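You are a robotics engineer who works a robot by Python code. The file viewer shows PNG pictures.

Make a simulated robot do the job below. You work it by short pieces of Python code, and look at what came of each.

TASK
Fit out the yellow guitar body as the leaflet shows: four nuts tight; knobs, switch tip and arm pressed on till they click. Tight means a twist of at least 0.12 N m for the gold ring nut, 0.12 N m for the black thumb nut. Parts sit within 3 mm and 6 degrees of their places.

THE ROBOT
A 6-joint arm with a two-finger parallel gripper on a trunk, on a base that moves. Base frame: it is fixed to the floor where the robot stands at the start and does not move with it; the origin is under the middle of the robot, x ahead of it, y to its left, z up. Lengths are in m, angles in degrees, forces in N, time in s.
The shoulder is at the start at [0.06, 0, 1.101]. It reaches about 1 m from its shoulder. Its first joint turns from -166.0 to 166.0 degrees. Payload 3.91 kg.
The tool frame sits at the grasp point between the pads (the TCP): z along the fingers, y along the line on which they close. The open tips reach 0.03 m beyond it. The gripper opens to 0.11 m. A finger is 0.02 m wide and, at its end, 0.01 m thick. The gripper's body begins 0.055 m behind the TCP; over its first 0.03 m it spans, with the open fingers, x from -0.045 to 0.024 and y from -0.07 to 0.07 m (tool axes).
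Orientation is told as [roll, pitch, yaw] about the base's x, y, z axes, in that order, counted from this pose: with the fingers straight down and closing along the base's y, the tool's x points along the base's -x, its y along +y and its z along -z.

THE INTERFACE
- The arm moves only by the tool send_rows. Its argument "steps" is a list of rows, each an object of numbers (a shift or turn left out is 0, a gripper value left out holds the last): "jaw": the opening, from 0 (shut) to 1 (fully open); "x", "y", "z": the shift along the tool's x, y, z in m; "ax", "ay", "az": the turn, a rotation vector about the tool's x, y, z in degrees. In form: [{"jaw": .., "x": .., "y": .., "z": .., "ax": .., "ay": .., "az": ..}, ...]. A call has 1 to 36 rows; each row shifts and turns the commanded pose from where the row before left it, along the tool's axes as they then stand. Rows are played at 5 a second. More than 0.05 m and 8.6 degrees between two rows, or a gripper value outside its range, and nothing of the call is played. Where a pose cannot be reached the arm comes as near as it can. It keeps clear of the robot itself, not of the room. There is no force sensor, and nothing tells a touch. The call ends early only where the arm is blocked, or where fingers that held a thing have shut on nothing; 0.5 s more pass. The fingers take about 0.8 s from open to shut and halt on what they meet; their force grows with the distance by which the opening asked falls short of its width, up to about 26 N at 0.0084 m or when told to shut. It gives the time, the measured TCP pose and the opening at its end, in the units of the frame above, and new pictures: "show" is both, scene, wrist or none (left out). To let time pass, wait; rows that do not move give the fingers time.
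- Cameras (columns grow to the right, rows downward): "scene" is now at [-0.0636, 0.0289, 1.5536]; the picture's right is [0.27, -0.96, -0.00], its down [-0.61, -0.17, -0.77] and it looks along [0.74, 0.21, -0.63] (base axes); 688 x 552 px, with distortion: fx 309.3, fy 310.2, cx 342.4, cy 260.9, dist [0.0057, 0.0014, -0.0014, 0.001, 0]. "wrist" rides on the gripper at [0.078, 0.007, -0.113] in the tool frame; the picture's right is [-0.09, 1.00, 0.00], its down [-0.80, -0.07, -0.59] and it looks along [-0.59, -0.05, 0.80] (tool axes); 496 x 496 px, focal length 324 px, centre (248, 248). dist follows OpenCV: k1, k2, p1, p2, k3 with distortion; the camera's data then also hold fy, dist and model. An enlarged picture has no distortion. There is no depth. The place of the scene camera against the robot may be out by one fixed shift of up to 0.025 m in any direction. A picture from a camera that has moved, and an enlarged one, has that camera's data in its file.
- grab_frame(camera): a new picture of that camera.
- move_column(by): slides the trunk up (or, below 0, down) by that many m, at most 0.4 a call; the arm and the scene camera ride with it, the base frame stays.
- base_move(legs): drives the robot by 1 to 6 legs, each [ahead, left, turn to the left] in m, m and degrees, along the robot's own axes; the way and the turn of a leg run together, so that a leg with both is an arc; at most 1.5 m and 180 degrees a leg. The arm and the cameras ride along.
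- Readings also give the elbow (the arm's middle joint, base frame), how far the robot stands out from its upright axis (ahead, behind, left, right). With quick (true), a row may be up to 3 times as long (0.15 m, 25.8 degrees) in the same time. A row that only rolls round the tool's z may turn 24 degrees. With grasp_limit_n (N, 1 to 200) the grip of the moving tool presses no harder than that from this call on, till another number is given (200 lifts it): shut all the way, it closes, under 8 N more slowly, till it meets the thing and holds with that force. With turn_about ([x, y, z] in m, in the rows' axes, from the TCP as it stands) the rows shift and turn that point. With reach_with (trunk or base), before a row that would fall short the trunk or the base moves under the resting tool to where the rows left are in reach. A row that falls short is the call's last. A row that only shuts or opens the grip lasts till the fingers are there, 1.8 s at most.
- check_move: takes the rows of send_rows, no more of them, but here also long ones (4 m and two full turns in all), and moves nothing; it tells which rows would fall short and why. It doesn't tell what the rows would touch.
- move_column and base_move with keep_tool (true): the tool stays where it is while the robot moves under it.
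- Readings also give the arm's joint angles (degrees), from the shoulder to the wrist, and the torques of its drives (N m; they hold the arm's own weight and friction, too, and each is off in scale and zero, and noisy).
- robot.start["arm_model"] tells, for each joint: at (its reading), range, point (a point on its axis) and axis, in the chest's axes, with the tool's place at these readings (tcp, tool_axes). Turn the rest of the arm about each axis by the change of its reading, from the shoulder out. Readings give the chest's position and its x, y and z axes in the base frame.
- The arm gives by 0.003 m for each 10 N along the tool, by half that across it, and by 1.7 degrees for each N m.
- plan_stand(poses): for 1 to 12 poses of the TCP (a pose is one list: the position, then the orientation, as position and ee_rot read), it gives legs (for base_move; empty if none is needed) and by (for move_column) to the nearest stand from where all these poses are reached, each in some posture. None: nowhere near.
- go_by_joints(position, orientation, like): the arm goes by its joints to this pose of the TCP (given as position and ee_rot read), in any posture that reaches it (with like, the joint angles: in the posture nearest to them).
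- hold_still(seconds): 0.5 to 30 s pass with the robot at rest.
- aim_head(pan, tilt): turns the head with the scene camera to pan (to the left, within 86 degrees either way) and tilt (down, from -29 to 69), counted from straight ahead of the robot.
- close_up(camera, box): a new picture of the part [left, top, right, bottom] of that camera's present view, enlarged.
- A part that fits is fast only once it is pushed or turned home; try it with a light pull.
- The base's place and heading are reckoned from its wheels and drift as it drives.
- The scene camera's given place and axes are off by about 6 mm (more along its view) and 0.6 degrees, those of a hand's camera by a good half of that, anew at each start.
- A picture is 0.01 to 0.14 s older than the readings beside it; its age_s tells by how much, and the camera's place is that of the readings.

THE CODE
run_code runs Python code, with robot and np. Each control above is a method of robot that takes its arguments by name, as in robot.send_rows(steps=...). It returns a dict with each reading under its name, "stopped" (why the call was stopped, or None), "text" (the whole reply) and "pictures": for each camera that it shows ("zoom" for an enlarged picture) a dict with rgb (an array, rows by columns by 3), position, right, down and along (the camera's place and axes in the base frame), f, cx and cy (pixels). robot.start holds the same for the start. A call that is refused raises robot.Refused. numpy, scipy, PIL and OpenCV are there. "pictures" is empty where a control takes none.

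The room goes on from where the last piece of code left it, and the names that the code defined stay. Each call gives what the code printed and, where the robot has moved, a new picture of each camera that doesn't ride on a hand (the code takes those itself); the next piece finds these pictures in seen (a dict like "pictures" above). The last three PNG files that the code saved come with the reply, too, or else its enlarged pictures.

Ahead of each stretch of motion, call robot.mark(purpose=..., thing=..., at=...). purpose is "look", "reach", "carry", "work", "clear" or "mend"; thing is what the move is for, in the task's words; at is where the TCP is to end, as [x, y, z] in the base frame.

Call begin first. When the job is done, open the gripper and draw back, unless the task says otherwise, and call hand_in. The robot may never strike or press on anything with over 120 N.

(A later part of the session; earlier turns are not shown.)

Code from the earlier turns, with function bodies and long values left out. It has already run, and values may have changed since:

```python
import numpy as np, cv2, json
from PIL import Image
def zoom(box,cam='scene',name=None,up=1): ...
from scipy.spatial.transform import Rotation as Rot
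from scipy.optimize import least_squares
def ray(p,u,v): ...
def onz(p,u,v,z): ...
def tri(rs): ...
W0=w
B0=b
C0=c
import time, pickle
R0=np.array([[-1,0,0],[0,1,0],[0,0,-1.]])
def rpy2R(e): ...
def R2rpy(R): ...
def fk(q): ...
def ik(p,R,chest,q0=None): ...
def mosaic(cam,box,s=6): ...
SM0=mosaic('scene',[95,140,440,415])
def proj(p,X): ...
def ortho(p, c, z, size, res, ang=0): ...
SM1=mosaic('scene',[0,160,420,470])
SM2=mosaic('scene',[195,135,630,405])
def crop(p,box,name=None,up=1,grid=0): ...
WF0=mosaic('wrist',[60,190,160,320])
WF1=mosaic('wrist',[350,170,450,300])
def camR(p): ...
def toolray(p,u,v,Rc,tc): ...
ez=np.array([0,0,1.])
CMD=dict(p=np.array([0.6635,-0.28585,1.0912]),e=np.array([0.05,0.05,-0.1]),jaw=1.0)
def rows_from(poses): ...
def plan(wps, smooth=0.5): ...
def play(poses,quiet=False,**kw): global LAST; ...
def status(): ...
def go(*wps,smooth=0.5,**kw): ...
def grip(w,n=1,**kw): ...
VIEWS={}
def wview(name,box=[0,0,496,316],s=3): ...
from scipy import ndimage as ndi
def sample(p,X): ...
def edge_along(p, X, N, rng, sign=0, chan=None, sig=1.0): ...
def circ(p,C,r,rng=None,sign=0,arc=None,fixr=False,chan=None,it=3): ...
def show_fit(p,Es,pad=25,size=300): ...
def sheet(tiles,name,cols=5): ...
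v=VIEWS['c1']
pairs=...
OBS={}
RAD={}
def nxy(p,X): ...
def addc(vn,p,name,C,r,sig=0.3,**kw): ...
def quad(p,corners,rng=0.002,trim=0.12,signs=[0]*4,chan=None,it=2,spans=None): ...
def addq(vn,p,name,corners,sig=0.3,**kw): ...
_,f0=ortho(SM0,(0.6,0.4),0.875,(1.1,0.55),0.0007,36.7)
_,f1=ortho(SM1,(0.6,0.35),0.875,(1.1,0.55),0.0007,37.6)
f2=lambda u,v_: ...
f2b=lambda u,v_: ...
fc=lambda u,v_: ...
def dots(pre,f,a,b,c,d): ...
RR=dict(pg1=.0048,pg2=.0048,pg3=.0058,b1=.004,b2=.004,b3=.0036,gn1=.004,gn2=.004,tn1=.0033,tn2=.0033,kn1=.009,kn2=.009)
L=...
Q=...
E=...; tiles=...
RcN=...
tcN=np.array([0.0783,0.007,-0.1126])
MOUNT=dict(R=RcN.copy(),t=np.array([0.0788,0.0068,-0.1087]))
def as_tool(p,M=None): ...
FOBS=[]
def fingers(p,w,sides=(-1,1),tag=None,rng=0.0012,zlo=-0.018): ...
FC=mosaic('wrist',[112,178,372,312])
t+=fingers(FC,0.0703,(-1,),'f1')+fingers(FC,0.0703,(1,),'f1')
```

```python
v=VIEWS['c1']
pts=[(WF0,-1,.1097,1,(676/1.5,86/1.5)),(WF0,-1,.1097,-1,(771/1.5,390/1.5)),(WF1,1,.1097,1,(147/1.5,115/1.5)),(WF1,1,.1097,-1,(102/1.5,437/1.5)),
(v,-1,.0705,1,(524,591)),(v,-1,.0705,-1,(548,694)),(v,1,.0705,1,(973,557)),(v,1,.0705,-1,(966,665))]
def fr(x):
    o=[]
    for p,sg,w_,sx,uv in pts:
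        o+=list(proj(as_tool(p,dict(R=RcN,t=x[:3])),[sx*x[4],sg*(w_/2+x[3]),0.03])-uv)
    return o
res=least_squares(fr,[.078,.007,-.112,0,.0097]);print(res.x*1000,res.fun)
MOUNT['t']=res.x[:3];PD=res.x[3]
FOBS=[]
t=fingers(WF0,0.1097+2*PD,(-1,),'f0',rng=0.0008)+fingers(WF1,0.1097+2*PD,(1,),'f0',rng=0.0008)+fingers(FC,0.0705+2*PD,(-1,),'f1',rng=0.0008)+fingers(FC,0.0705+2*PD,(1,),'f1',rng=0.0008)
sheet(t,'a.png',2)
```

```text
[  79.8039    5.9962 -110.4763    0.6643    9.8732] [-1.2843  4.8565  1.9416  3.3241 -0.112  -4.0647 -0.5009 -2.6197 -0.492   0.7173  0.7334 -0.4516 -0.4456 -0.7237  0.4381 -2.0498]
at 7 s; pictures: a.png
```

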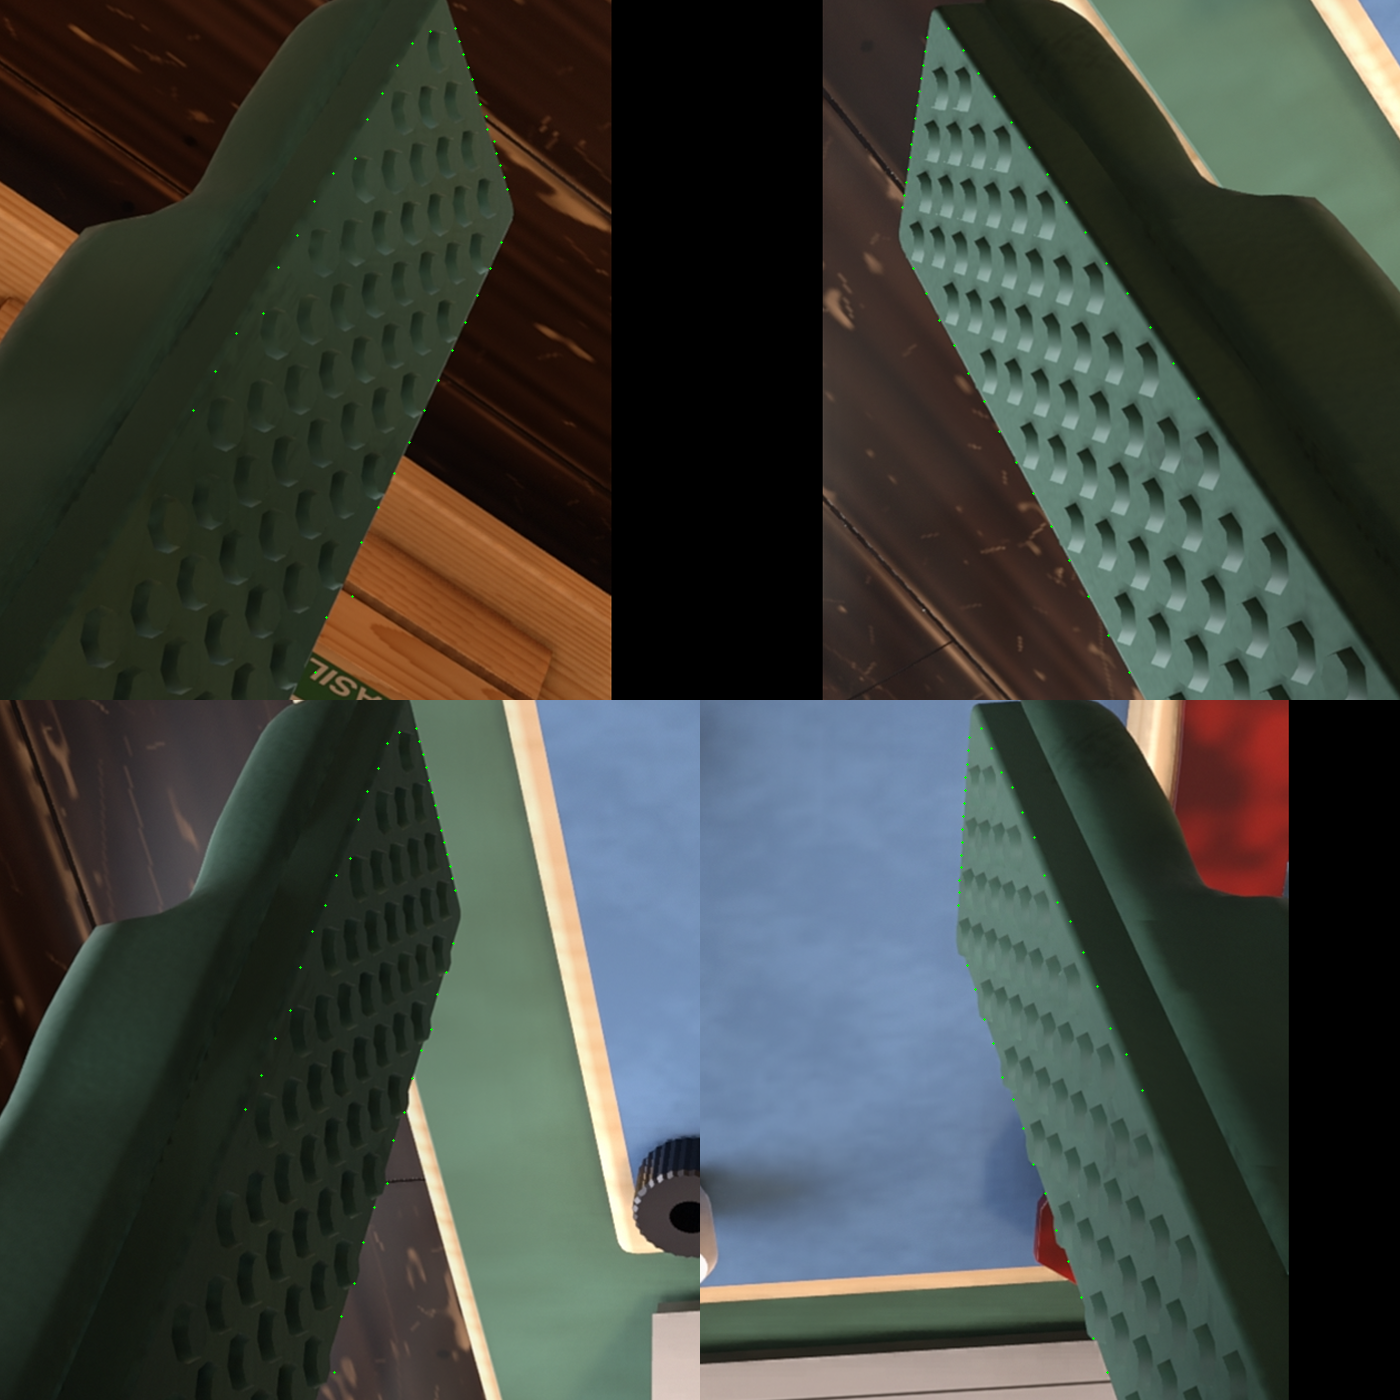

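```python
FOBS=[(t,w_-2*PD,sg,k,xy) for t,w_,sg,k,xy in FOBS if not(sg==-1 and k=='near')]
W0.update(tcp=np.array(robot.start['position']),rot=np.array(robot.start['ee_rot']),old=True,cam='wrist'); VIEWS['W0']=W0
SM0['old']=True; VIEWS.update(S0=SM0,S1=SM1,S2=SM2)
SAMEZ=[([f'bk{i}' for i in range(12)],1e-4),([f'cr{i}' for i in range(12)],1e-4),(['pg1','pg2','pg3']+[f'w{a}{i}' for a in 'AB' for i in range(4)],3e-4),(['b1','b2','b3'],1e-4),(['gn1','gn2'],1e-4),(['tn1','tn2'],1e-4),([f'p{a}{i}' for a in 'AB' for i in range(4)],1.5e-4)]
PTS={};POSE={};GL={}
rv=lambda x:Rot.from_rotvec(x).as_matrix(); lg=lambda R:Rot.from_matrix(R).as_rotvec(); D=np.pi/180
def BA(verbose=True):
    vs=sorted({k[0] for k in OBS});cnt={}
    for a,b in OBS:cnt[b]=cnt.get(b,0)+1
    inz={n for g,s in SAMEZ for n in g}
    ps=sorted(n for n in cnt if cnt[n]>=2 or n in inz); ob=[(k,o) for k,o in OBS.items() if k[1] in ps]
    Rg=[camR(VIEWS[n]) for n in vs];tg=[VIEWS[n]['position'] for n in vs]
    for i,n in enumerate(vs): POSE.setdefault(n,(Rg[i],tg[i]))
    for n in ps:
        if n not in PTS:
            rs=[]
            for (a,b),(xy,s) in ob:
                if b==n: d=POSE[a][0]@np.r_[xy,1]; rs.append((POSE[a][1],d/np.linalg.norm(d)))
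            PTS[n]=np.mean([o+d*(0.88-o[2])/d[2] for o,d in rs],0)
    vi=np.array([vs.index(k[0]) for k,o in ob]);pi=np.array([ps.index(k[1]) for k,o in ob]);XY=np.array([o[0] for k,o in ob]);SG=np.array([o[1] for k,o in ob])
    tags=sorted({f[0] for f in FOBS});NG=20+len(tags)
    x0=np.r_[lg(RcN.T@MOUNT['R']),MOUNT['t'],GL.get('x',np.r_[np.zeros(12),0.0006,0.0098]),np.zeros(len(tags)),np.concatenate([np.r_[lg(Rg[i].T@POSE[n][0]),POSE[n][1]] for i,n in enumerate(vs)]),np.concatenate([PTS[n] for n in ps])]
    def F(x):
        Rm=RcN@rv(x[:3]);tm=x[3:6];sh=x[6:9];sr=x[9:12];st=x[12:15];od=x[15:18];pd,hw=x[18:20];dw=x[20:NG]
        V=x[NG:NG+6*len(vs)].reshape(-1,6);P=x[NG+6*len(vs):].reshape(-1,3)
        R=np.array(Rg)@rv(V[:,:3]);T=V[:,3:]
        c=np.einsum('nji,nj->ni',R[vi],P[pi]-T[vi]);e=((c[:,:2]/c[:,2:]-XY)/SG[:,None]).ravel()
        o=[e/(1+e**2/9)**0.25]
        o+=[x[:3]/(0.35*D),(tm-tcN)/0.004,sh/0.012,sr/(0.6*D),st/np.array([.005,.005,.009]),od/np.array([.004,.004,0.3*D]),[(pd-.0006)/.0004,(hw-.0098)/.001],dw/0.00025]
        for i,n in enumerate(vs):
            p=VIEWS[n];Ro,to=(rv([0,0,od[2]]),np.r_[od[:2],0]) if p.get('old') else (np.eye(3),np.zeros(3))
            if p['cam']=='scene':
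                o+=[(Ro@(tg[i]+sh+Rg[i]@st)+to-T[i])/0.0008,lg((Ro@Rg[i]@rv(sr)).T@R[i])/(0.1*D)]
            else:
                Rt=R[i]@Rm.T;pt=T[i]-Rt@tm
                o+=[(Ro@p['tcp']+to-pt)/0.0004,lg((Ro@rpy2R(p['rot'])).T@Rt)/(0.1*D),(Ro@tg[i]+to-pt-Rt@tcN)/0.0006,lg((Ro@Rg[i]).T@Rt@RcN)/(0.08*D)]
        for g,s in SAMEZ:
            z=np.array([P[ps.index(n),2] for n in g if n in ps])
            if len(z): o.append((z-z.mean())/s)
        for tag,w_,sg,kind,xy in FOBS:
            y=sg*((w_+dw[tags.index(tag)])/2+pd)
            a,d=((0,y,0.03),(1,0,0)) if kind=='tip' else ((hw if kind=='near' else -hw,y,0),(0,0,1))
            n_=np.cross(np.array(a)-tm,d);n_/=np.linalg.norm(n_);e=np.c_[xy,np.ones(len(xy))]@Rm.T@n_*0.15/0.00012
            o.append(e/(1+e**2/4)**0.25/np.sqrt(len(xy)/2))
        return np.concatenate(o)
    res=least_squares(F,x0,x_scale=1e-3,max_nfev=40,method='lm');x=res.x
    sd=np.sqrt(np.diag(np.linalg.pinv(res.jac.T@res.jac)))
    MOUNT.update(R=RcN@rv(x[:3]),t=x[3:6]);GL['x']=x[6:20]
    V=x[NG:NG+6*len(vs)].reshape(-1,6);P=x[NG+6*len(vs):].reshape(-1,3);GL['sd']=dict(zip(ps,sd[NG+6*len(vs):].reshape(-1,3)))
    for i,n in enumerate(vs):POSE[n]=(Rg[i]@rv(V[i,:3]),V[i,3:])
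    for n,q in zip(ps,P):PTS[n]=q
    e=res.fun[:2*len(ob)].reshape(-1,2)
    if verbose:
        print('chi2',round(2*res.cost,1),'dof',len(res.fun)-len(x));print('mount rot deg',x[:3]/D,'+-',sd[:3]/D,'t',x[3:6]*1000,'+-',sd[3:6]*1000,'pd,hw',x[18:20]*1000)
        print('scene',x[6:9]*1000,x[9:12]/D,x[12:15]*1000,'odo',x[15:17]*1000,x[17]/D)
        print('outliers',[(k,np.round(q,1).tolist()) for (k,o),q in zip(ob,e) if np.abs(q).max()>2.3])
        for n in vs:
            p=VIEWS[n]
            if p['cam']=='wrist' and not p.get('old'):
                Rt=POSE[n][0]@MOUNT['R'].T;pt=POSE[n][1]-Rt@MOUNT['t'];print(' ',n,'true-read',np.round((pt-p['tcp'])*1000,2),'true-cmd',np.round((pt-p['cmd']['p'])*1000,2),'rot',np.round(R2rpy(Rt),2),p['rot'])
def cal(p,n):
    q=dict(p);R,t=POSE[n];q.update(position=t,right=R[:,0],down=R[:,1],along=R[:,2]);return q
def showp(*ns):
    for n in ns: print(n,np.round(PTS[n]*1000,2),'+-',np.round(GL['sd'][n]*1000,2),'dia',[(a,round(2000*r*np.linalg.norm(PTS[n]-POSE[a][1]),2)) for (a,b),r in RAD.items() if b==n and a in POSE])
np.set_printoptions(legacy='1.25')
t0=time.time();BA();print(time.time()-t0)
showp('cr0','cr5','cr6','cr11','bk0','bk11','pg1','pg2','pg3','b1','b2','b3','gn1','gn2','tn1','tn2','pA0','pA1','pA2','pA3','pB0','pB1','pB2','pB3')
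```

```text
chi2 54.2 dof 366
mount rot deg [ 0.0422  0.1839 -0.3029] +- [0.1202 0.1219 0.0749] t [  79.6374    5.5584 -110.705 ] +- [0.5621 0.3561 0.902 ] pd,hw [0.6811 9.7736]
scene [  2.9595 -11.563  -14.5686] [-0.3848  0.1021 -0.2327] [ 1.8439  0.4414 10.7182] odo [-0.5709  0.8151] -0.07693475114571509
outliers []
  c1 true-read [ 0.02 -0.22  0.39] true-cmd [-0.38  0.82 -1.21] rot [ 0.2   0.27 37.63] [ 0.1  0.3 37.7]
4.797788858413696
cr0 [777.82  -5.85 894.87] +- [0.67 0.51 1.76] dia [('S1', 4.85), ('S2', 4.95), ('c1', 4.61)]
cr5 [818.88  22.96 894.84] +- [0.83 0.61 1.76] dia [('S1', 4.91), ('S2', 5.06), ('c1', 4.71)]
cr6 [767.44   8.94 894.89] +- [0.64 0.55 1.76] dia [('S1', 4.8), ('S2', 4.92), ('c1', 4.66)]
cr11 [808.52  37.72 894.87] +- [0.79 0.66 1.76] dia [('S1', 4.76), ('S2', 4.95), ('c1', 4.72)]
bk0 [492.51 190.24 895.21] +- [1.45 1.62 1.95] dia [('S0', 4.94), ('S1', 4.85), ('S2', 4.84)]
bk11 [519.96 235.88 895.21] +- [1.36 1.85 1.94] dia [('S0', 4.96), ('S1', 4.88), ('S2', 4.87)]
pg1 [573.79 254.69 881.9 ] +- [1.13 1.88 1.83] dia [('S0', 9.18), ('S1', 9.26), ('S2', 9.27)]
pg2 [621.17 217.82 881.92] +- [0.94 1.65 1.83] dia [('S0', 9.16), ('S1', 9.24), ('S2', 9.28)]
pg3 [726.56  84.18 882.24] +- [0.63 0.88 1.8 ] dia [('S0', 11.37), ('S1', 11.29), ('S2', 11.43), ('c1', 11.64)]
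b1 [589.12 111.14 878.55] +- [0.96 1.14 2.07] dia [('S0', 7.25), ('S1', 7.47), ('S2', 7.45)]
b2 [640.04  57.36 878.56] +- [0.8  0.82 2.07] dia [('S0', 7.32), ('S1', 7.38), ('S2', 7.38), ('W0', 7.27)]
b3 [610.04  44.01 878.55] +- [0.86 0.79 2.06] dia [('S0', 6.29), ('S1', 6.5), ('S2', 6.45), ('W0', 6.5)]
gn1 [843.59  55.69 875.33] +- [0.99 0.77 1.87] dia [('S0', 8.01), ('S1', 8.19), ('S2', 8.19), ('c1', 8.28)]
gn2 [697.86 -95.12 875.32] +- [0.79 0.58 1.87] dia [('S2', 8.33), ('W0', 8.02)]
tn1 [803.29 -34.84 876.81] +- [0.8  0.49 1.89] dia [('S0', 6.09), ('S1', 6.3), ('S2', 6.34), ('c1', 6.47)]
tn2 [940.68  65.85 876.83] +- [1.57 0.9  1.9 ] dia [('S0', 5.97), ('S1', 6.13), ('S2', 6.2), ('c1', 6.22)]
pA0 [367.63 540.99 901.1 ] +- [2.39 3.75 2.09] dia []
pA1 [391.85 509.77 901.1 ] +- [2.25 3.54 2.09] dia []
pA2 [448.41 553.51 901.11] +- [2.05 3.79 2.09] dia []
pA3 [424.3  584.68 901.11] +- [2.18 4.   2.09] dia []
pB0 [422.8  469.66 901.11] +- [2.08 3.28 2.09] dia []
pB1 [446.95 438.42 901.09] +- [1.95 3.07 2.09] dia []
pB2 [503.56 482.17 901.1 ] +- [1.78 3.32 2.09] dia []
pB3 [479.37 513.31 901.11] +- [1.9  3.52 2.09] dia []
at 7 s; pictures: none, as the robot has not moved
```

```python
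def zon(p,u,v_,A,B):
    # height at which the pixel ray crosses the vertical plane through A,B
    o,d=ray(p,u,v_);n=np.cross(np.array(B)-A,ez);return (o+d*((np.array(A)-o)@n)/(d@n))
def pu_pose(pre):
    P=np.array([PTS[f'{pre}{i}'] for i in range(12)]);c=P.mean(0);k=np.tile(np.arange(6)-2.5,2);d=(k@(P-c))/(k@k)
    return c,np.degrees(np.arctan2(d[1],d[0])),np.linalg.norm(d),np.linalg.norm(P[:6].mean(0)-P[6:].mean(0))
def rectpts(c,ang,Lu,Lv):
    a=np.array([np.cos(ang*D),np.sin(ang*D),0]);b=np.array([-a[1],a[0],0]);return np.array([c-a*Lu/2+b*Lv/2,c-a*Lu/2-b*Lv/2,c+a*Lu/2-b*Lv/2,c+a*Lu/2+b*Lv/2])
def rectinfo(C):
    d=(C[3]-C[0]+C[2]-C[1])/2;e=(C[0]-C[1]+C[3]-C[2])/2;return np.round(C.mean(0)*1000,2),round(np.degrees(np.arctan2(d[1],d[0])),2),round(np.degrees(np.arctan2(e[1],e[0]))-90,2),round(np.linalg.norm(d)*1000,2),round(np.linalg.norm(e)*1000,2)
print(pu_pose('cr'),pu_pose('bk'))
c,a_,*_=pu_pose('cr');v=cal(VIEWS['c1'],'c1');S2=cal(SM2,'S2');S1=cal(SM1,'S1');S0c=cal(SM0,'S0')
C,E=quad(v,rectpts(c-0.0007*ez,a_,.07,.038),rng=0.001);print(rectinfo(C))
for n in('pA','pB','wA','wB'):print(n,rectinfo(np.array([PTS[n+str(i)] for i in range(4)])))
def vplane(p,A,B,z0,z1,res=0.0001,ext=0.005):
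    A=np.array(A);B=np.array(B);d=B-A;d[2]=0;Ln=np.linalg.norm(d);d/=Ln
    s=np.arange(-ext,Ln+ext,res);z=np.arange(z1,z0,-res);X=A*[1,1,0]+s[None,:,None]*d+z[:,None,None]*ez
    im=np.ascontiguousarray(sample(p,X).astype(np.uint8))
    for zz in np.arange(np.ceil(z0*500)/500,z1,0.002):
        y=int(round((z1-zz)/res));cv2.line(im,(0,y),(14,y),(255,0,255),1);cv2.line(im,(im.shape[1]-14,y),(im.shape[1],y),(255,0,255),1);cv2.putText(im,'%d'%round(zz*1000),(15,y+4),0,0.35,(255,0,255),1)
        cv2.circle(im,(im.shape[1]//2,y),1,(255,0,255),-1)
    return im
cb,ab,*_=pu_pose('bk');Cb=rectpts(cb,ab,.07,.038);Cc=rectpts(c,a_,.07,.038)
ims=[vplane(S2,Cc[0],Cc[1],.855,.905),vplane(S2,Cb[0],Cb[1],.855,.905),vplane(S2,PTS['pA3'],PTS['pA2'],.855,.905)]
Image.fromarray(np.hstack(ims)).save('a.png')
```

```text
(array([0.7932, 0.0159, 0.8949]), 35.0335873863829, 0.010032313425469706, 0.018057934476316078) (array([0.5062, 0.213 , 0.8952]), 39.17158074751019, 0.010017585684229556, 0.018047578863564746)
(array([793.23,  15.87, 894.17]), 35.0, 34.97, 69.85, 38.14)
pA (array([408.05, 547.23, 901.11]), 37.68, 37.76, 71.52, 39.46)
pB (array([463.17, 475.89, 901.1 ]), 37.68, 37.77, 71.5, 39.46)
wA (array([726.88, 225.06, 881.9 ]), 37.56, 37.99, 72.44, 40.45)
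wB (array([782.08, 153.63, 881.81]), 37.7, 37.05, 72.29, 39.96)
at 7 s; pictures: a.png
```

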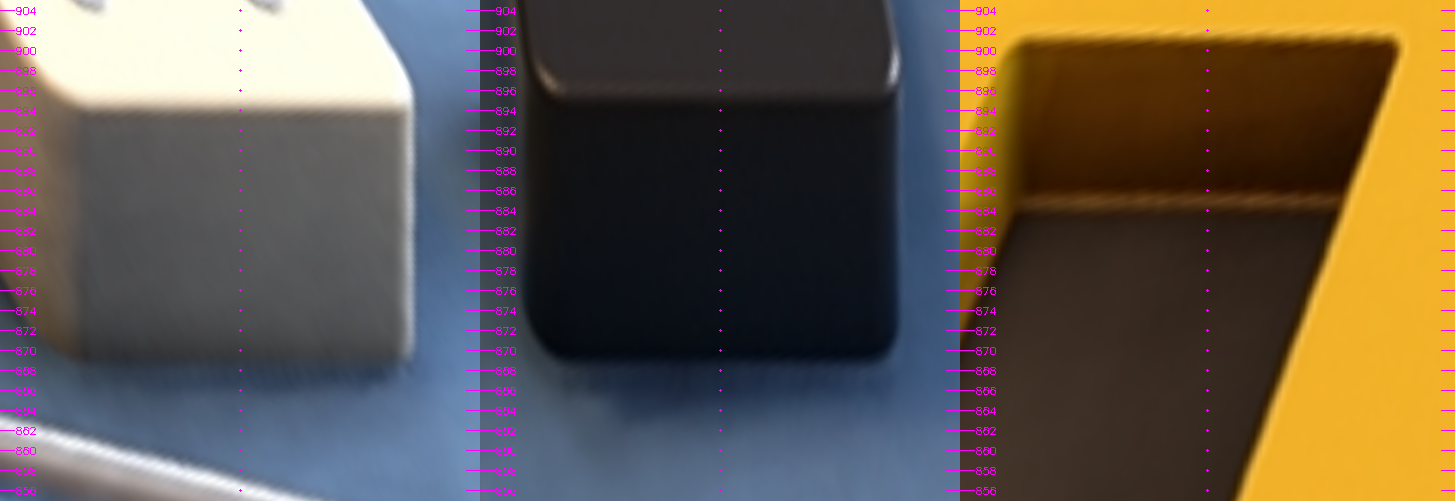

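```python
tgt=np.array([0.7932,0.0159,0.9178])
robot.mark(purpose='reach',thing='cream pickup',at=tgt.tolist())
off=np.array([-0.0004,0.0008,-0.0012])
go(dict(p=tgt-off+0.03*ez,e=[-0.15,-0.25,35.0],w=0.056,v=0.15),dict(p=tgt-off,v=0.06))
v=wview('c2',[90,60,410,316],6); crop(v,[0,0,1920,1536],'a.png',0.6)
```

```text
t 8.3 pos [0.7921, 0.0141, 0.9262] err mm [-1.5 -1.   7.2] rot [0.3, 0.0, 35.1] cmd [-0.15 -0.25 35.  ] w 0.0577 
   q [-15.1, 49.5, 0.0, 84.8, 0.4, 45.8, -20.2] tau [1.02, -21.26, 1.54, -3.62, -0.49, -0.49, -0.05] chest z 1.1013
at 8 s; pictures: scene, a.png
```

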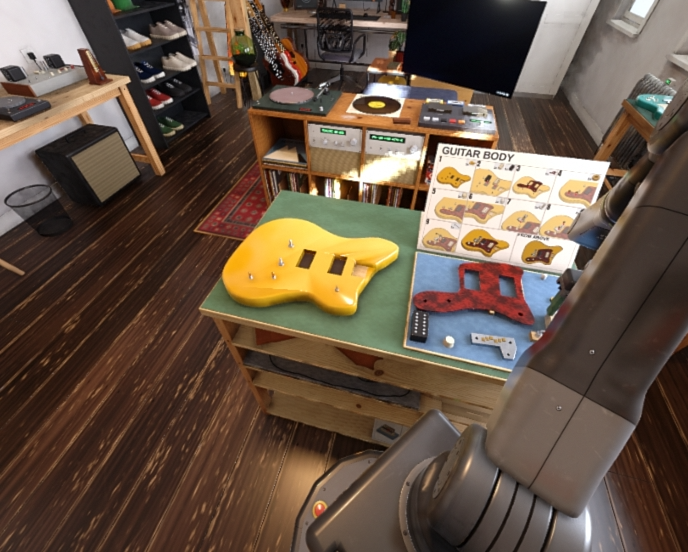

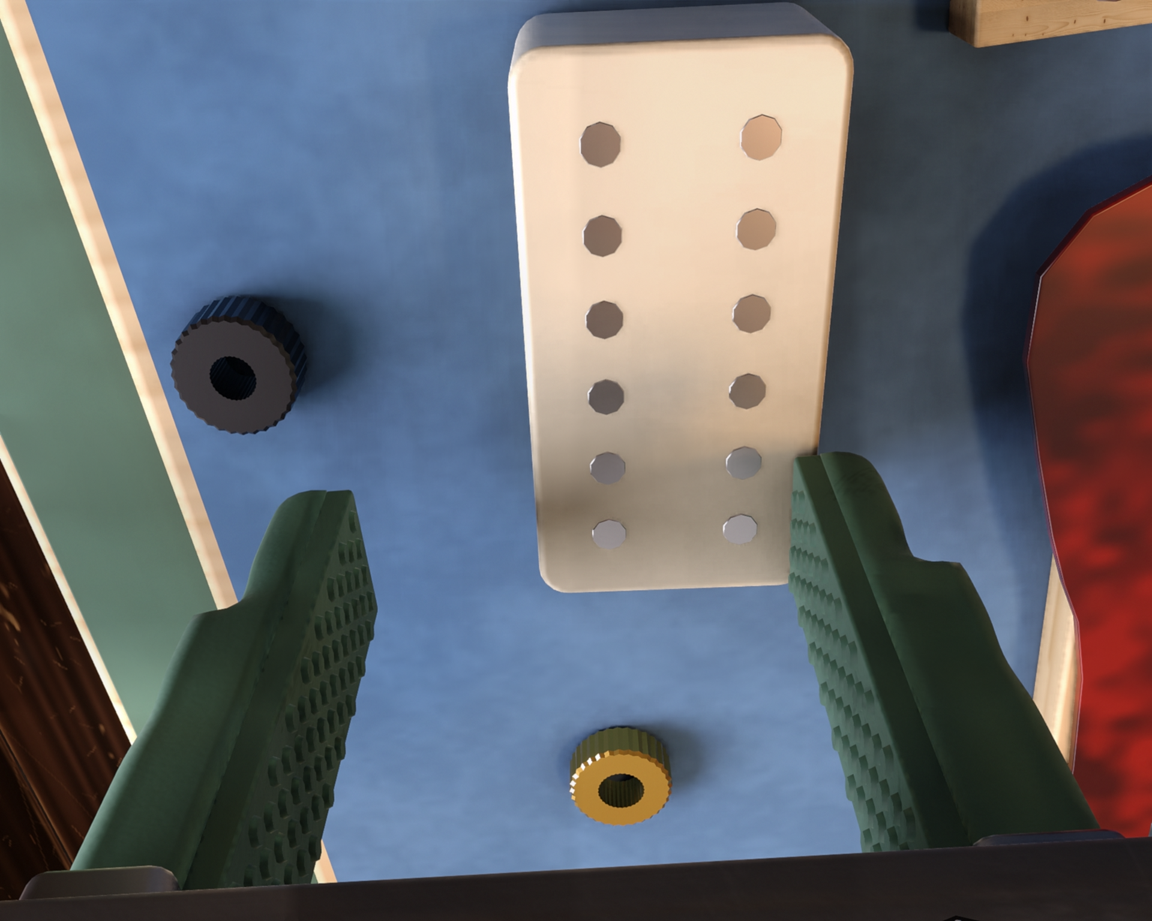

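```python
def guess(p):
    Rt=rpy2R(p['rot']);q=dict(p);R=Rt@MOUNT['R'];q.update(position=p['tcp']+Rt@MOUNT['t'],right=R[:,0],down=R[:,1],along=R[:,2]);return q
g=guess(VIEWS['c2'])
for n in('cr0','cr11','tn1','gn1'):print(n,proj(g,PTS[n])*0.6)
f=lambda u,v_:onz(g,u/0.6,v_/0.6,0.895)
P=[]
for n,C,r_ in dots('cs',f,(600,144),(609,534),(761,137),(740,529)):
    E,C2,r2,e=addc('c2',g,n,C,r_,sig=0.5);P.append(C2)
SAMEZ.append(([f'cs{i}' for i in range(12)]+['cr0','cr11','bk0','bk11'],1e-4))
for n in('tn1','gn1'):print(addc('c2',g,n,PTS[n],RR[n],sig=0.8)[1:],PTS[n])
print(np.mean(P,0)); BA(); print(pu_pose('cs'),pu_pose('cr'))
z=zoom([500,250,615,342],name='a.png')
```

```text
cr0 [497.8529 377.4376]
cr11 [653.8754 682.7132]
tn1 [241.091  377.6047]
gn1 [625.7597 789.7017]
(array([ 0.804 , -0.0358,  0.8768]), 0.0032788780581412356, 0.2693450981694365) [ 0.8033 -0.0348  0.8768]
(array([0.8443, 0.0551, 0.8753]), 0.004239304040247181, 0.2526701197396791) [0.8436 0.0557 0.8753]
[0.7639 0.0123 0.895 ]
chi2 59.8 dof 380
mount rot deg [ 0.0314  0.1361 -0.2966] +- [0.1086 0.1112 0.074 ] t [  79.699     5.7026 -110.7887] +- [0.5493 0.3247 0.8968] pd,hw [0.7132 9.7843]
scene [  5.2916 -10.7303 -16.3016] [-0.3828  0.1733 -0.2586] [ 2.213   0.8502 10.4864] odo [0.7403 0.9204] -0.053673732207651106
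outliers []
  c1 true-read [ 0.12 -0.66  0.46] true-cmd [-0.28  0.38 -1.14] rot [ 0.16  0.29 37.63] [ 0.1  0.3 37.7]
  c2 true-read [-0.15  0.31 -0.15] true-cmd [-1.65 -0.69  7.05] rot [ 0.3  -0.05 35.09] [ 0.3  0.  35.1]
(array([0.7634, 0.0123, 0.8961]), 32.70533470642241, 0.01000734747094251, 0.017998531144930188) (array([0.7931, 0.0152, 0.8961]), 35.00517645192108, 0.009988116590764824, 0.01798142670927771)
at 8 s; pictures: a.png
```

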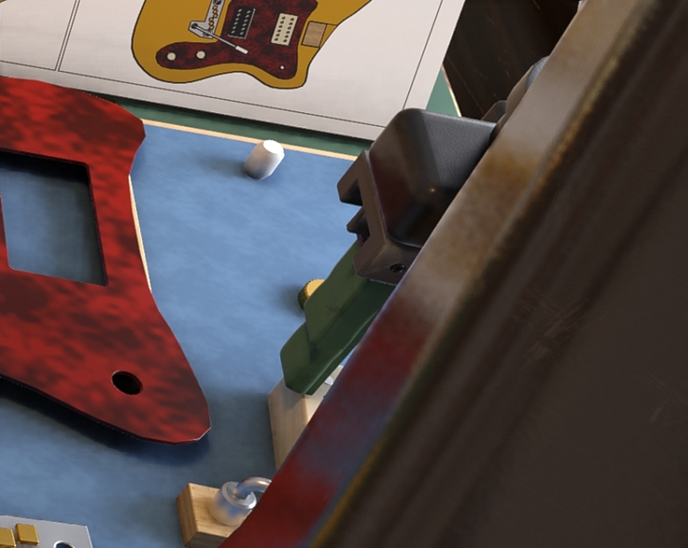

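```python
c,a_,*_=pu_pose('cs'); tgt=np.array([c[0],c[1],0.9190])
robot.mark(purpose='mend',thing='cream pickup',at=tgt.tolist())
off=np.array([-0.0004,0.0003,-0.0012])
go(dict(d=0.022*ez,v=0.06),dict(p=tgt-off+0.018*ez,yaw=a_,v=0.08),smooth=0.3)
v=wview('c3',[90,100,410,316],4); crop(v,[0,0,1280,864],'a.png')
g=guess(v)
def track(vn,g,names,sig=0.6,**kw):
    out=[];tiles=[]
    for n in names:
        r_=RR.get(n,0.0024);E,C2,r2,e=addc(vn,g,n,PTS[n],r_,sig=sig,**{'rng':0.0015,**kw});out.append(C2-PTS[n])
        if e>0.8 or abs(r2-r_)>0.0004: print('poor fit',n,e,r2);OBS.pop((vn,n))
    print('shift mm',np.round(np.mean(out,0)*1000,2),'spread',np.round(np.std(out,0)*1000,2))
track('c3',g,[f'cs{i}' for i in range(12)])
```

```text
t 9.9 pos [0.762, 0.0136, 0.9373] err mm [-1.8  1.6 -0.9] rot [0.0, 0.1, 32.8] cmd [-0.15 -0.25 32.71] w 0.0575 
   q [-15.9, 45.6, 0.0, 90.4, -0.1, 44.0, -16.8] tau [0.68, -29.14, 1.26, -4.5, -0.76, -0.22, -0.05] chest z 1.1004
shift mm [-0.99  1.51  0.  ] spread [0.2  0.09 0.  ]
at 10 s; pictures: scene, a.png
```

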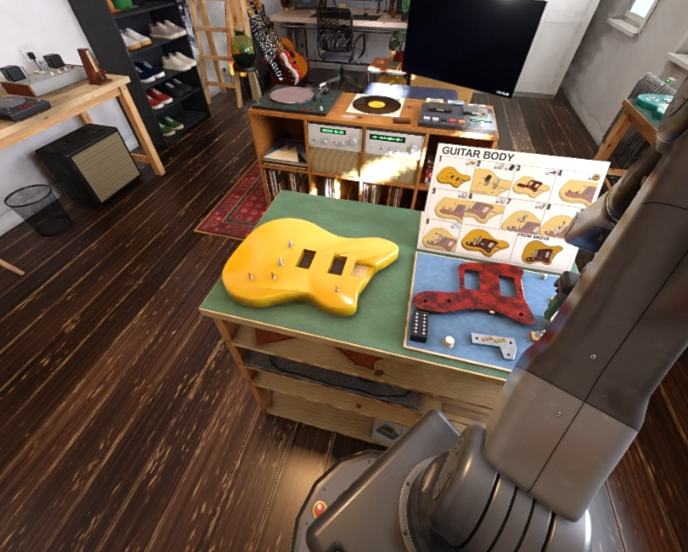

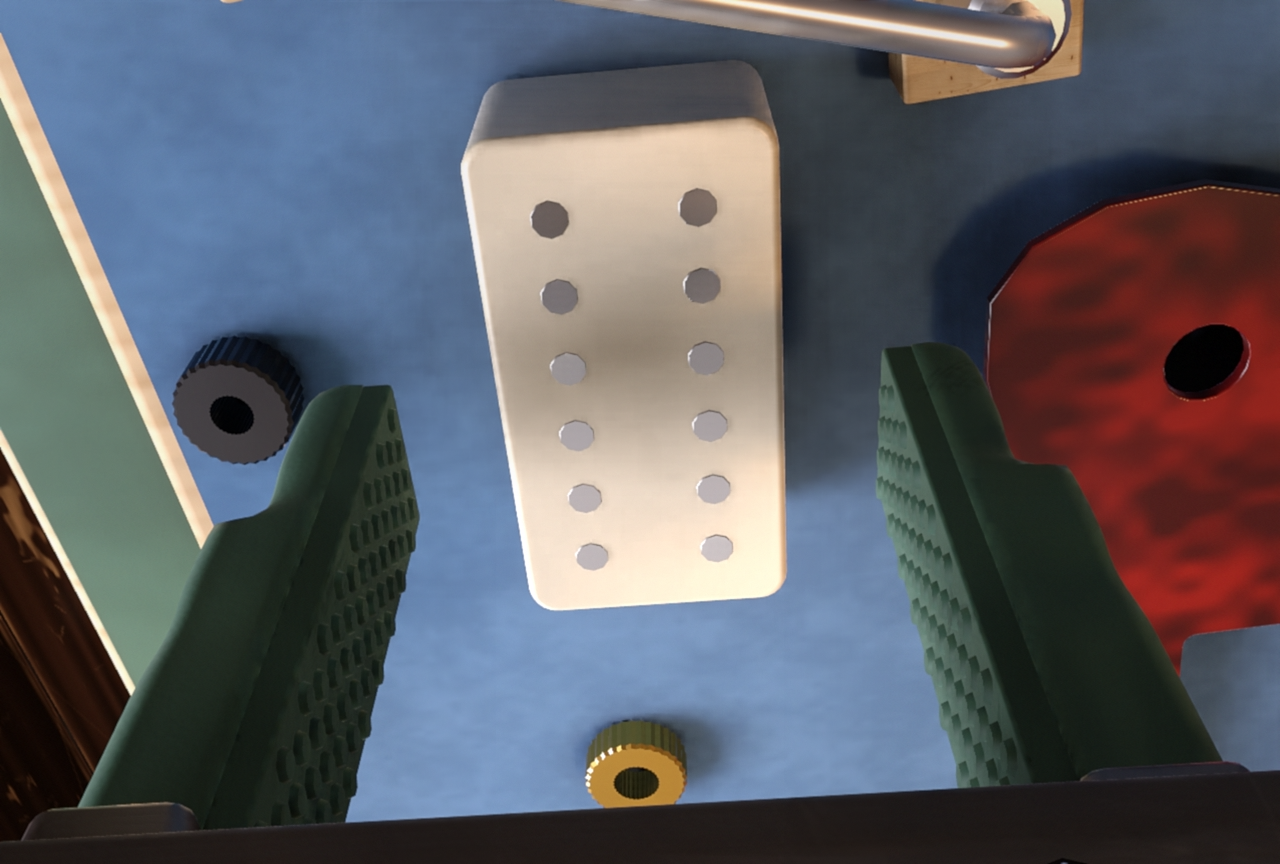

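```python
track('c3',g,['tn1']);track('c3',g,['gn1']);track('c3',g,['pg3'],sig=1.5)
GRID=np.array([[(i%6-2.5)*0.01,(-0.009 if i<6 else 0.009),0] for i in range(12)])
def pnp_tool(xy,model,R_init=R0,t_init=(0,0,0.03)):
    def f(x):
        X=model@(R_init@rv(x[:3])).T+x[3:];c=(X-MOUNT['t'])@MOUNT['R'];return ((c[:,:2]/c[:,2:]-xy)*1941).ravel()
    r=least_squares(f,np.r_[0,0,0,t_init],x_scale=1e-3);return r.x[:3]/D,r.x[3:]*1000,np.sqrt(np.mean(r.fun**2))
for vn in('c2','c3'):print(pnp_tool(np.array([OBS[(vn,f'cs{i}')][0] for i in range(12)]),GRID))
for vn in('c1','c2','c3'):
    p=VIEWS[vn];Rt=camR(p)@RcN.T;print(vn,(p['position']-Rt@tcN-p['tcp'])*1000,R2rpy(Rt),p['rot'])
BA()
```

```text
shift mm [-1.22  1.7   0.  ] spread [0. 0. 0.]
shift mm [-1.47  1.09  0.  ] spread [0. 0. 0.]
shift mm [-0.64  0.9   0.  ] spread [0. 0. 0.]
(array([-0.5694, -0.0443, -2.3843]), array([24.5878, 14.5216, 30.0199]), 0.33225021346713074)
(array([-0.0041,  0.2185,  0.2043]), array([-1.0196, -0.0871, 42.0879]), 0.5767436168373701)
c1 [-0.0435 -0.7788  1.0166] [ 0.2096  0.2632 37.5849] [ 0.1  0.3 37.7]
c2 [ 0.019  -0.3358 -0.1365] [ 0.2589 -0.0687 35.0784] [ 0.3  0.  35.1]
c3 [-0.2688 -1.8849  2.4763] [-0.0482  0.0216 32.7884] [ 0.   0.1 32.8]
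chi2 112.3 dof 416
mount rot deg [-0.0102  0.1104 -0.274 ] +- [0.1026 0.1095 0.0735] t [  79.6797    5.7763 -110.5604] +- [0.542  0.3197 0.8932] pd,hw [0.6606 9.7714]
scene [  2.9744 -11.0717 -15.0091] [-0.3613  0.1569 -0.2224] [ 1.9344  0.4666 10.857 ] odo [-0.5657  1.1466] -0.06189496191104879
outliers []
  c1 true-read [ 0.08 -0.37  0.49] true-cmd [-0.32  0.66 -1.11] rot [ 0.19  0.27 37.64] [ 0.1  0.3 37.7]
  c2 true-read [-0.31  0.76 -0.27] true-cmd [-1.81 -0.24  6.93] rot [ 0.3  -0.03 35.12] [ 0.3  0.  35.1]
  c3 true-read [ 0.13 -1.29  0.88] true-cmd [-1.69  0.3  -0.02] rot [-0.02  0.03 32.76] [ 0.   0.1 32.8]
at 10 s; pictures: none, as the robot has not moved
```

```python
def tl(x,y,z): return rpy2R([0,0,CMD['e'][2]])@np.array([x,y,z])*1e-3
robot.mark(purpose='reach',thing='cream pickup',at=(CMD['p']+tl(-1,0,19.3)).tolist())
go(dict(d=tl(-1.0,-0.1,19.3),v=0.04),smooth=0.3)
grip(0)
def held_dots(p,t_init,Rinit=R0,skip=()):
    q=as_tool(p);xy=[];idx=[]
    for i in range(12):
        if i in skip: continue
        C2,r2,e,E=circ(q,Rinit@GRID[i]+np.array(t_init),0.0023,rng=0.0016,it=4)
        if e<0.9 and abs(r2-.0023)<0.0003: xy.append(nxy(q,C2));idx.append(i)
    return pnp_tool(np.array(xy),GRID[idx],t_init=t_init),len(idx)
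v=wview('c4',[170,120,330,300],6); crop(v,[0,0,960,1080],'a.png',0.8)
print(held_dots(v,(0,0,0.0228)))
```

```text
t 11.1 pos [0.7616, 0.0142, 0.9194] err mm [-3.1  1.7  0.5] rot [0.1, 0.2, 32.8] cmd [-0.15 -0.25 32.71] w 0.0575 
   q [-16.0, 47.8, 0.0, 90.5, -0.1, 41.8, -16.7] tau [0.67, -29.72, 0.72, -4.65, -0.65, -0.16, -0.19] chest z 1.1004
t 12.0 pos [0.7618, 0.014, 0.9198] err mm [-2.9  1.5  0.9] rot [0.3, -0.2, 32.8] cmd [-0.15 -0.25 32.71] w 0.0374 
   q [-15.9, 47.7, 0.0, 90.5, 0.3, 41.7, -17.2] tau [1.86, -28.39, 1.21, -3.92, -0.64, -0.1, -0.11] chest z 1.1004
((array([-0.16  , -0.0511,  0.1465]), array([-0.5127, -0.0001, 23.984 ]), 0.5370854583510722), 12)
at 12 s; pictures: scene, a.png
```

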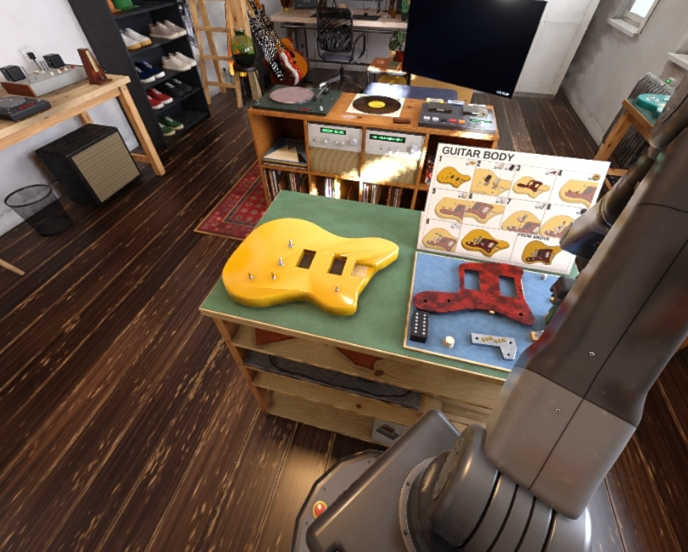

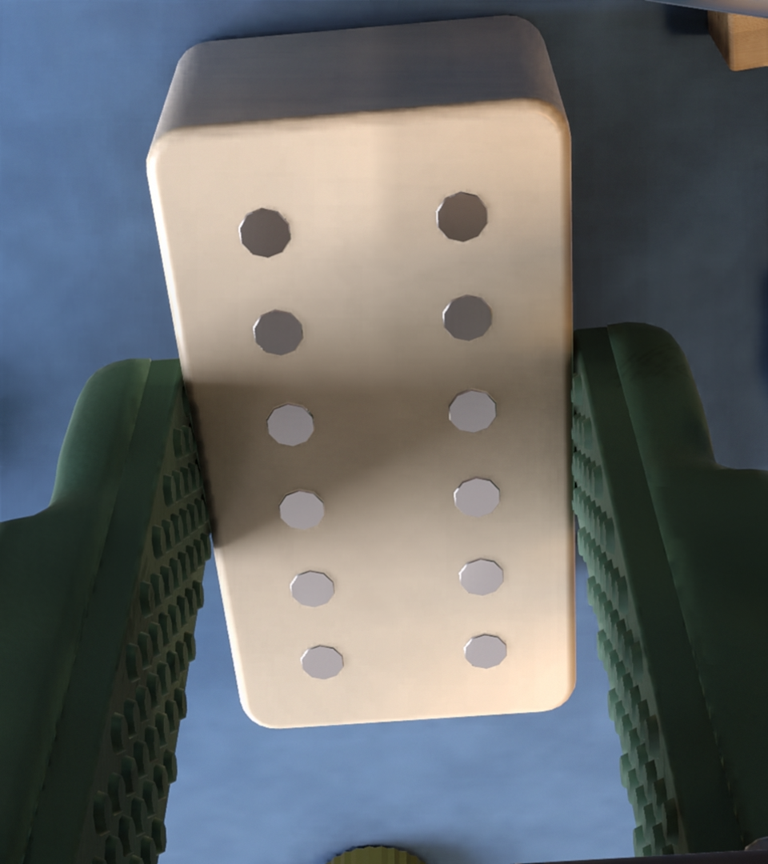

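```python
pB=np.mean([PTS[f'pB{i}'] for i in range(4)],0);print(pB)
robot.mark(purpose='carry',thing='cream pickup',at=[float(pB[0]),float(pB[1]),0.935])
go(dict(d=0.075*ez,v=0.12),dict(p=[pB[0],pB[1],1.0],yaw=37.7,v=0.22),smooth=0.6)
v=wview('c5',s=4); crop(v,[0,0,1984,1264],'a.png',0.75)
print(held_dots(v,(-0.0005,0,0.024)))
```

```text
[0.464  0.4759 0.9008]
t 16.8 pos [0.4617, 0.4766, 1.0006] err mm [-2.3  0.7  0.6] rot [-0.2, -0.3, 37.6] cmd [-0.15 -0.25 37.7 ] w 0.0374 
   q [-77.4, 46.4, 0.0, 74.5, -0.3, 59.0, 39.9] tau [0.59, -34.81, 1.05, -6.57, -0.98, -0.24, -0.14] chest z 1.1003
((array([-0.4538,  0.1193,  0.0198]), array([-0.4921, -0.0439, 23.8559]), 0.4895823604221141), 12)
at 17 s; pictures: scene, a.png
```

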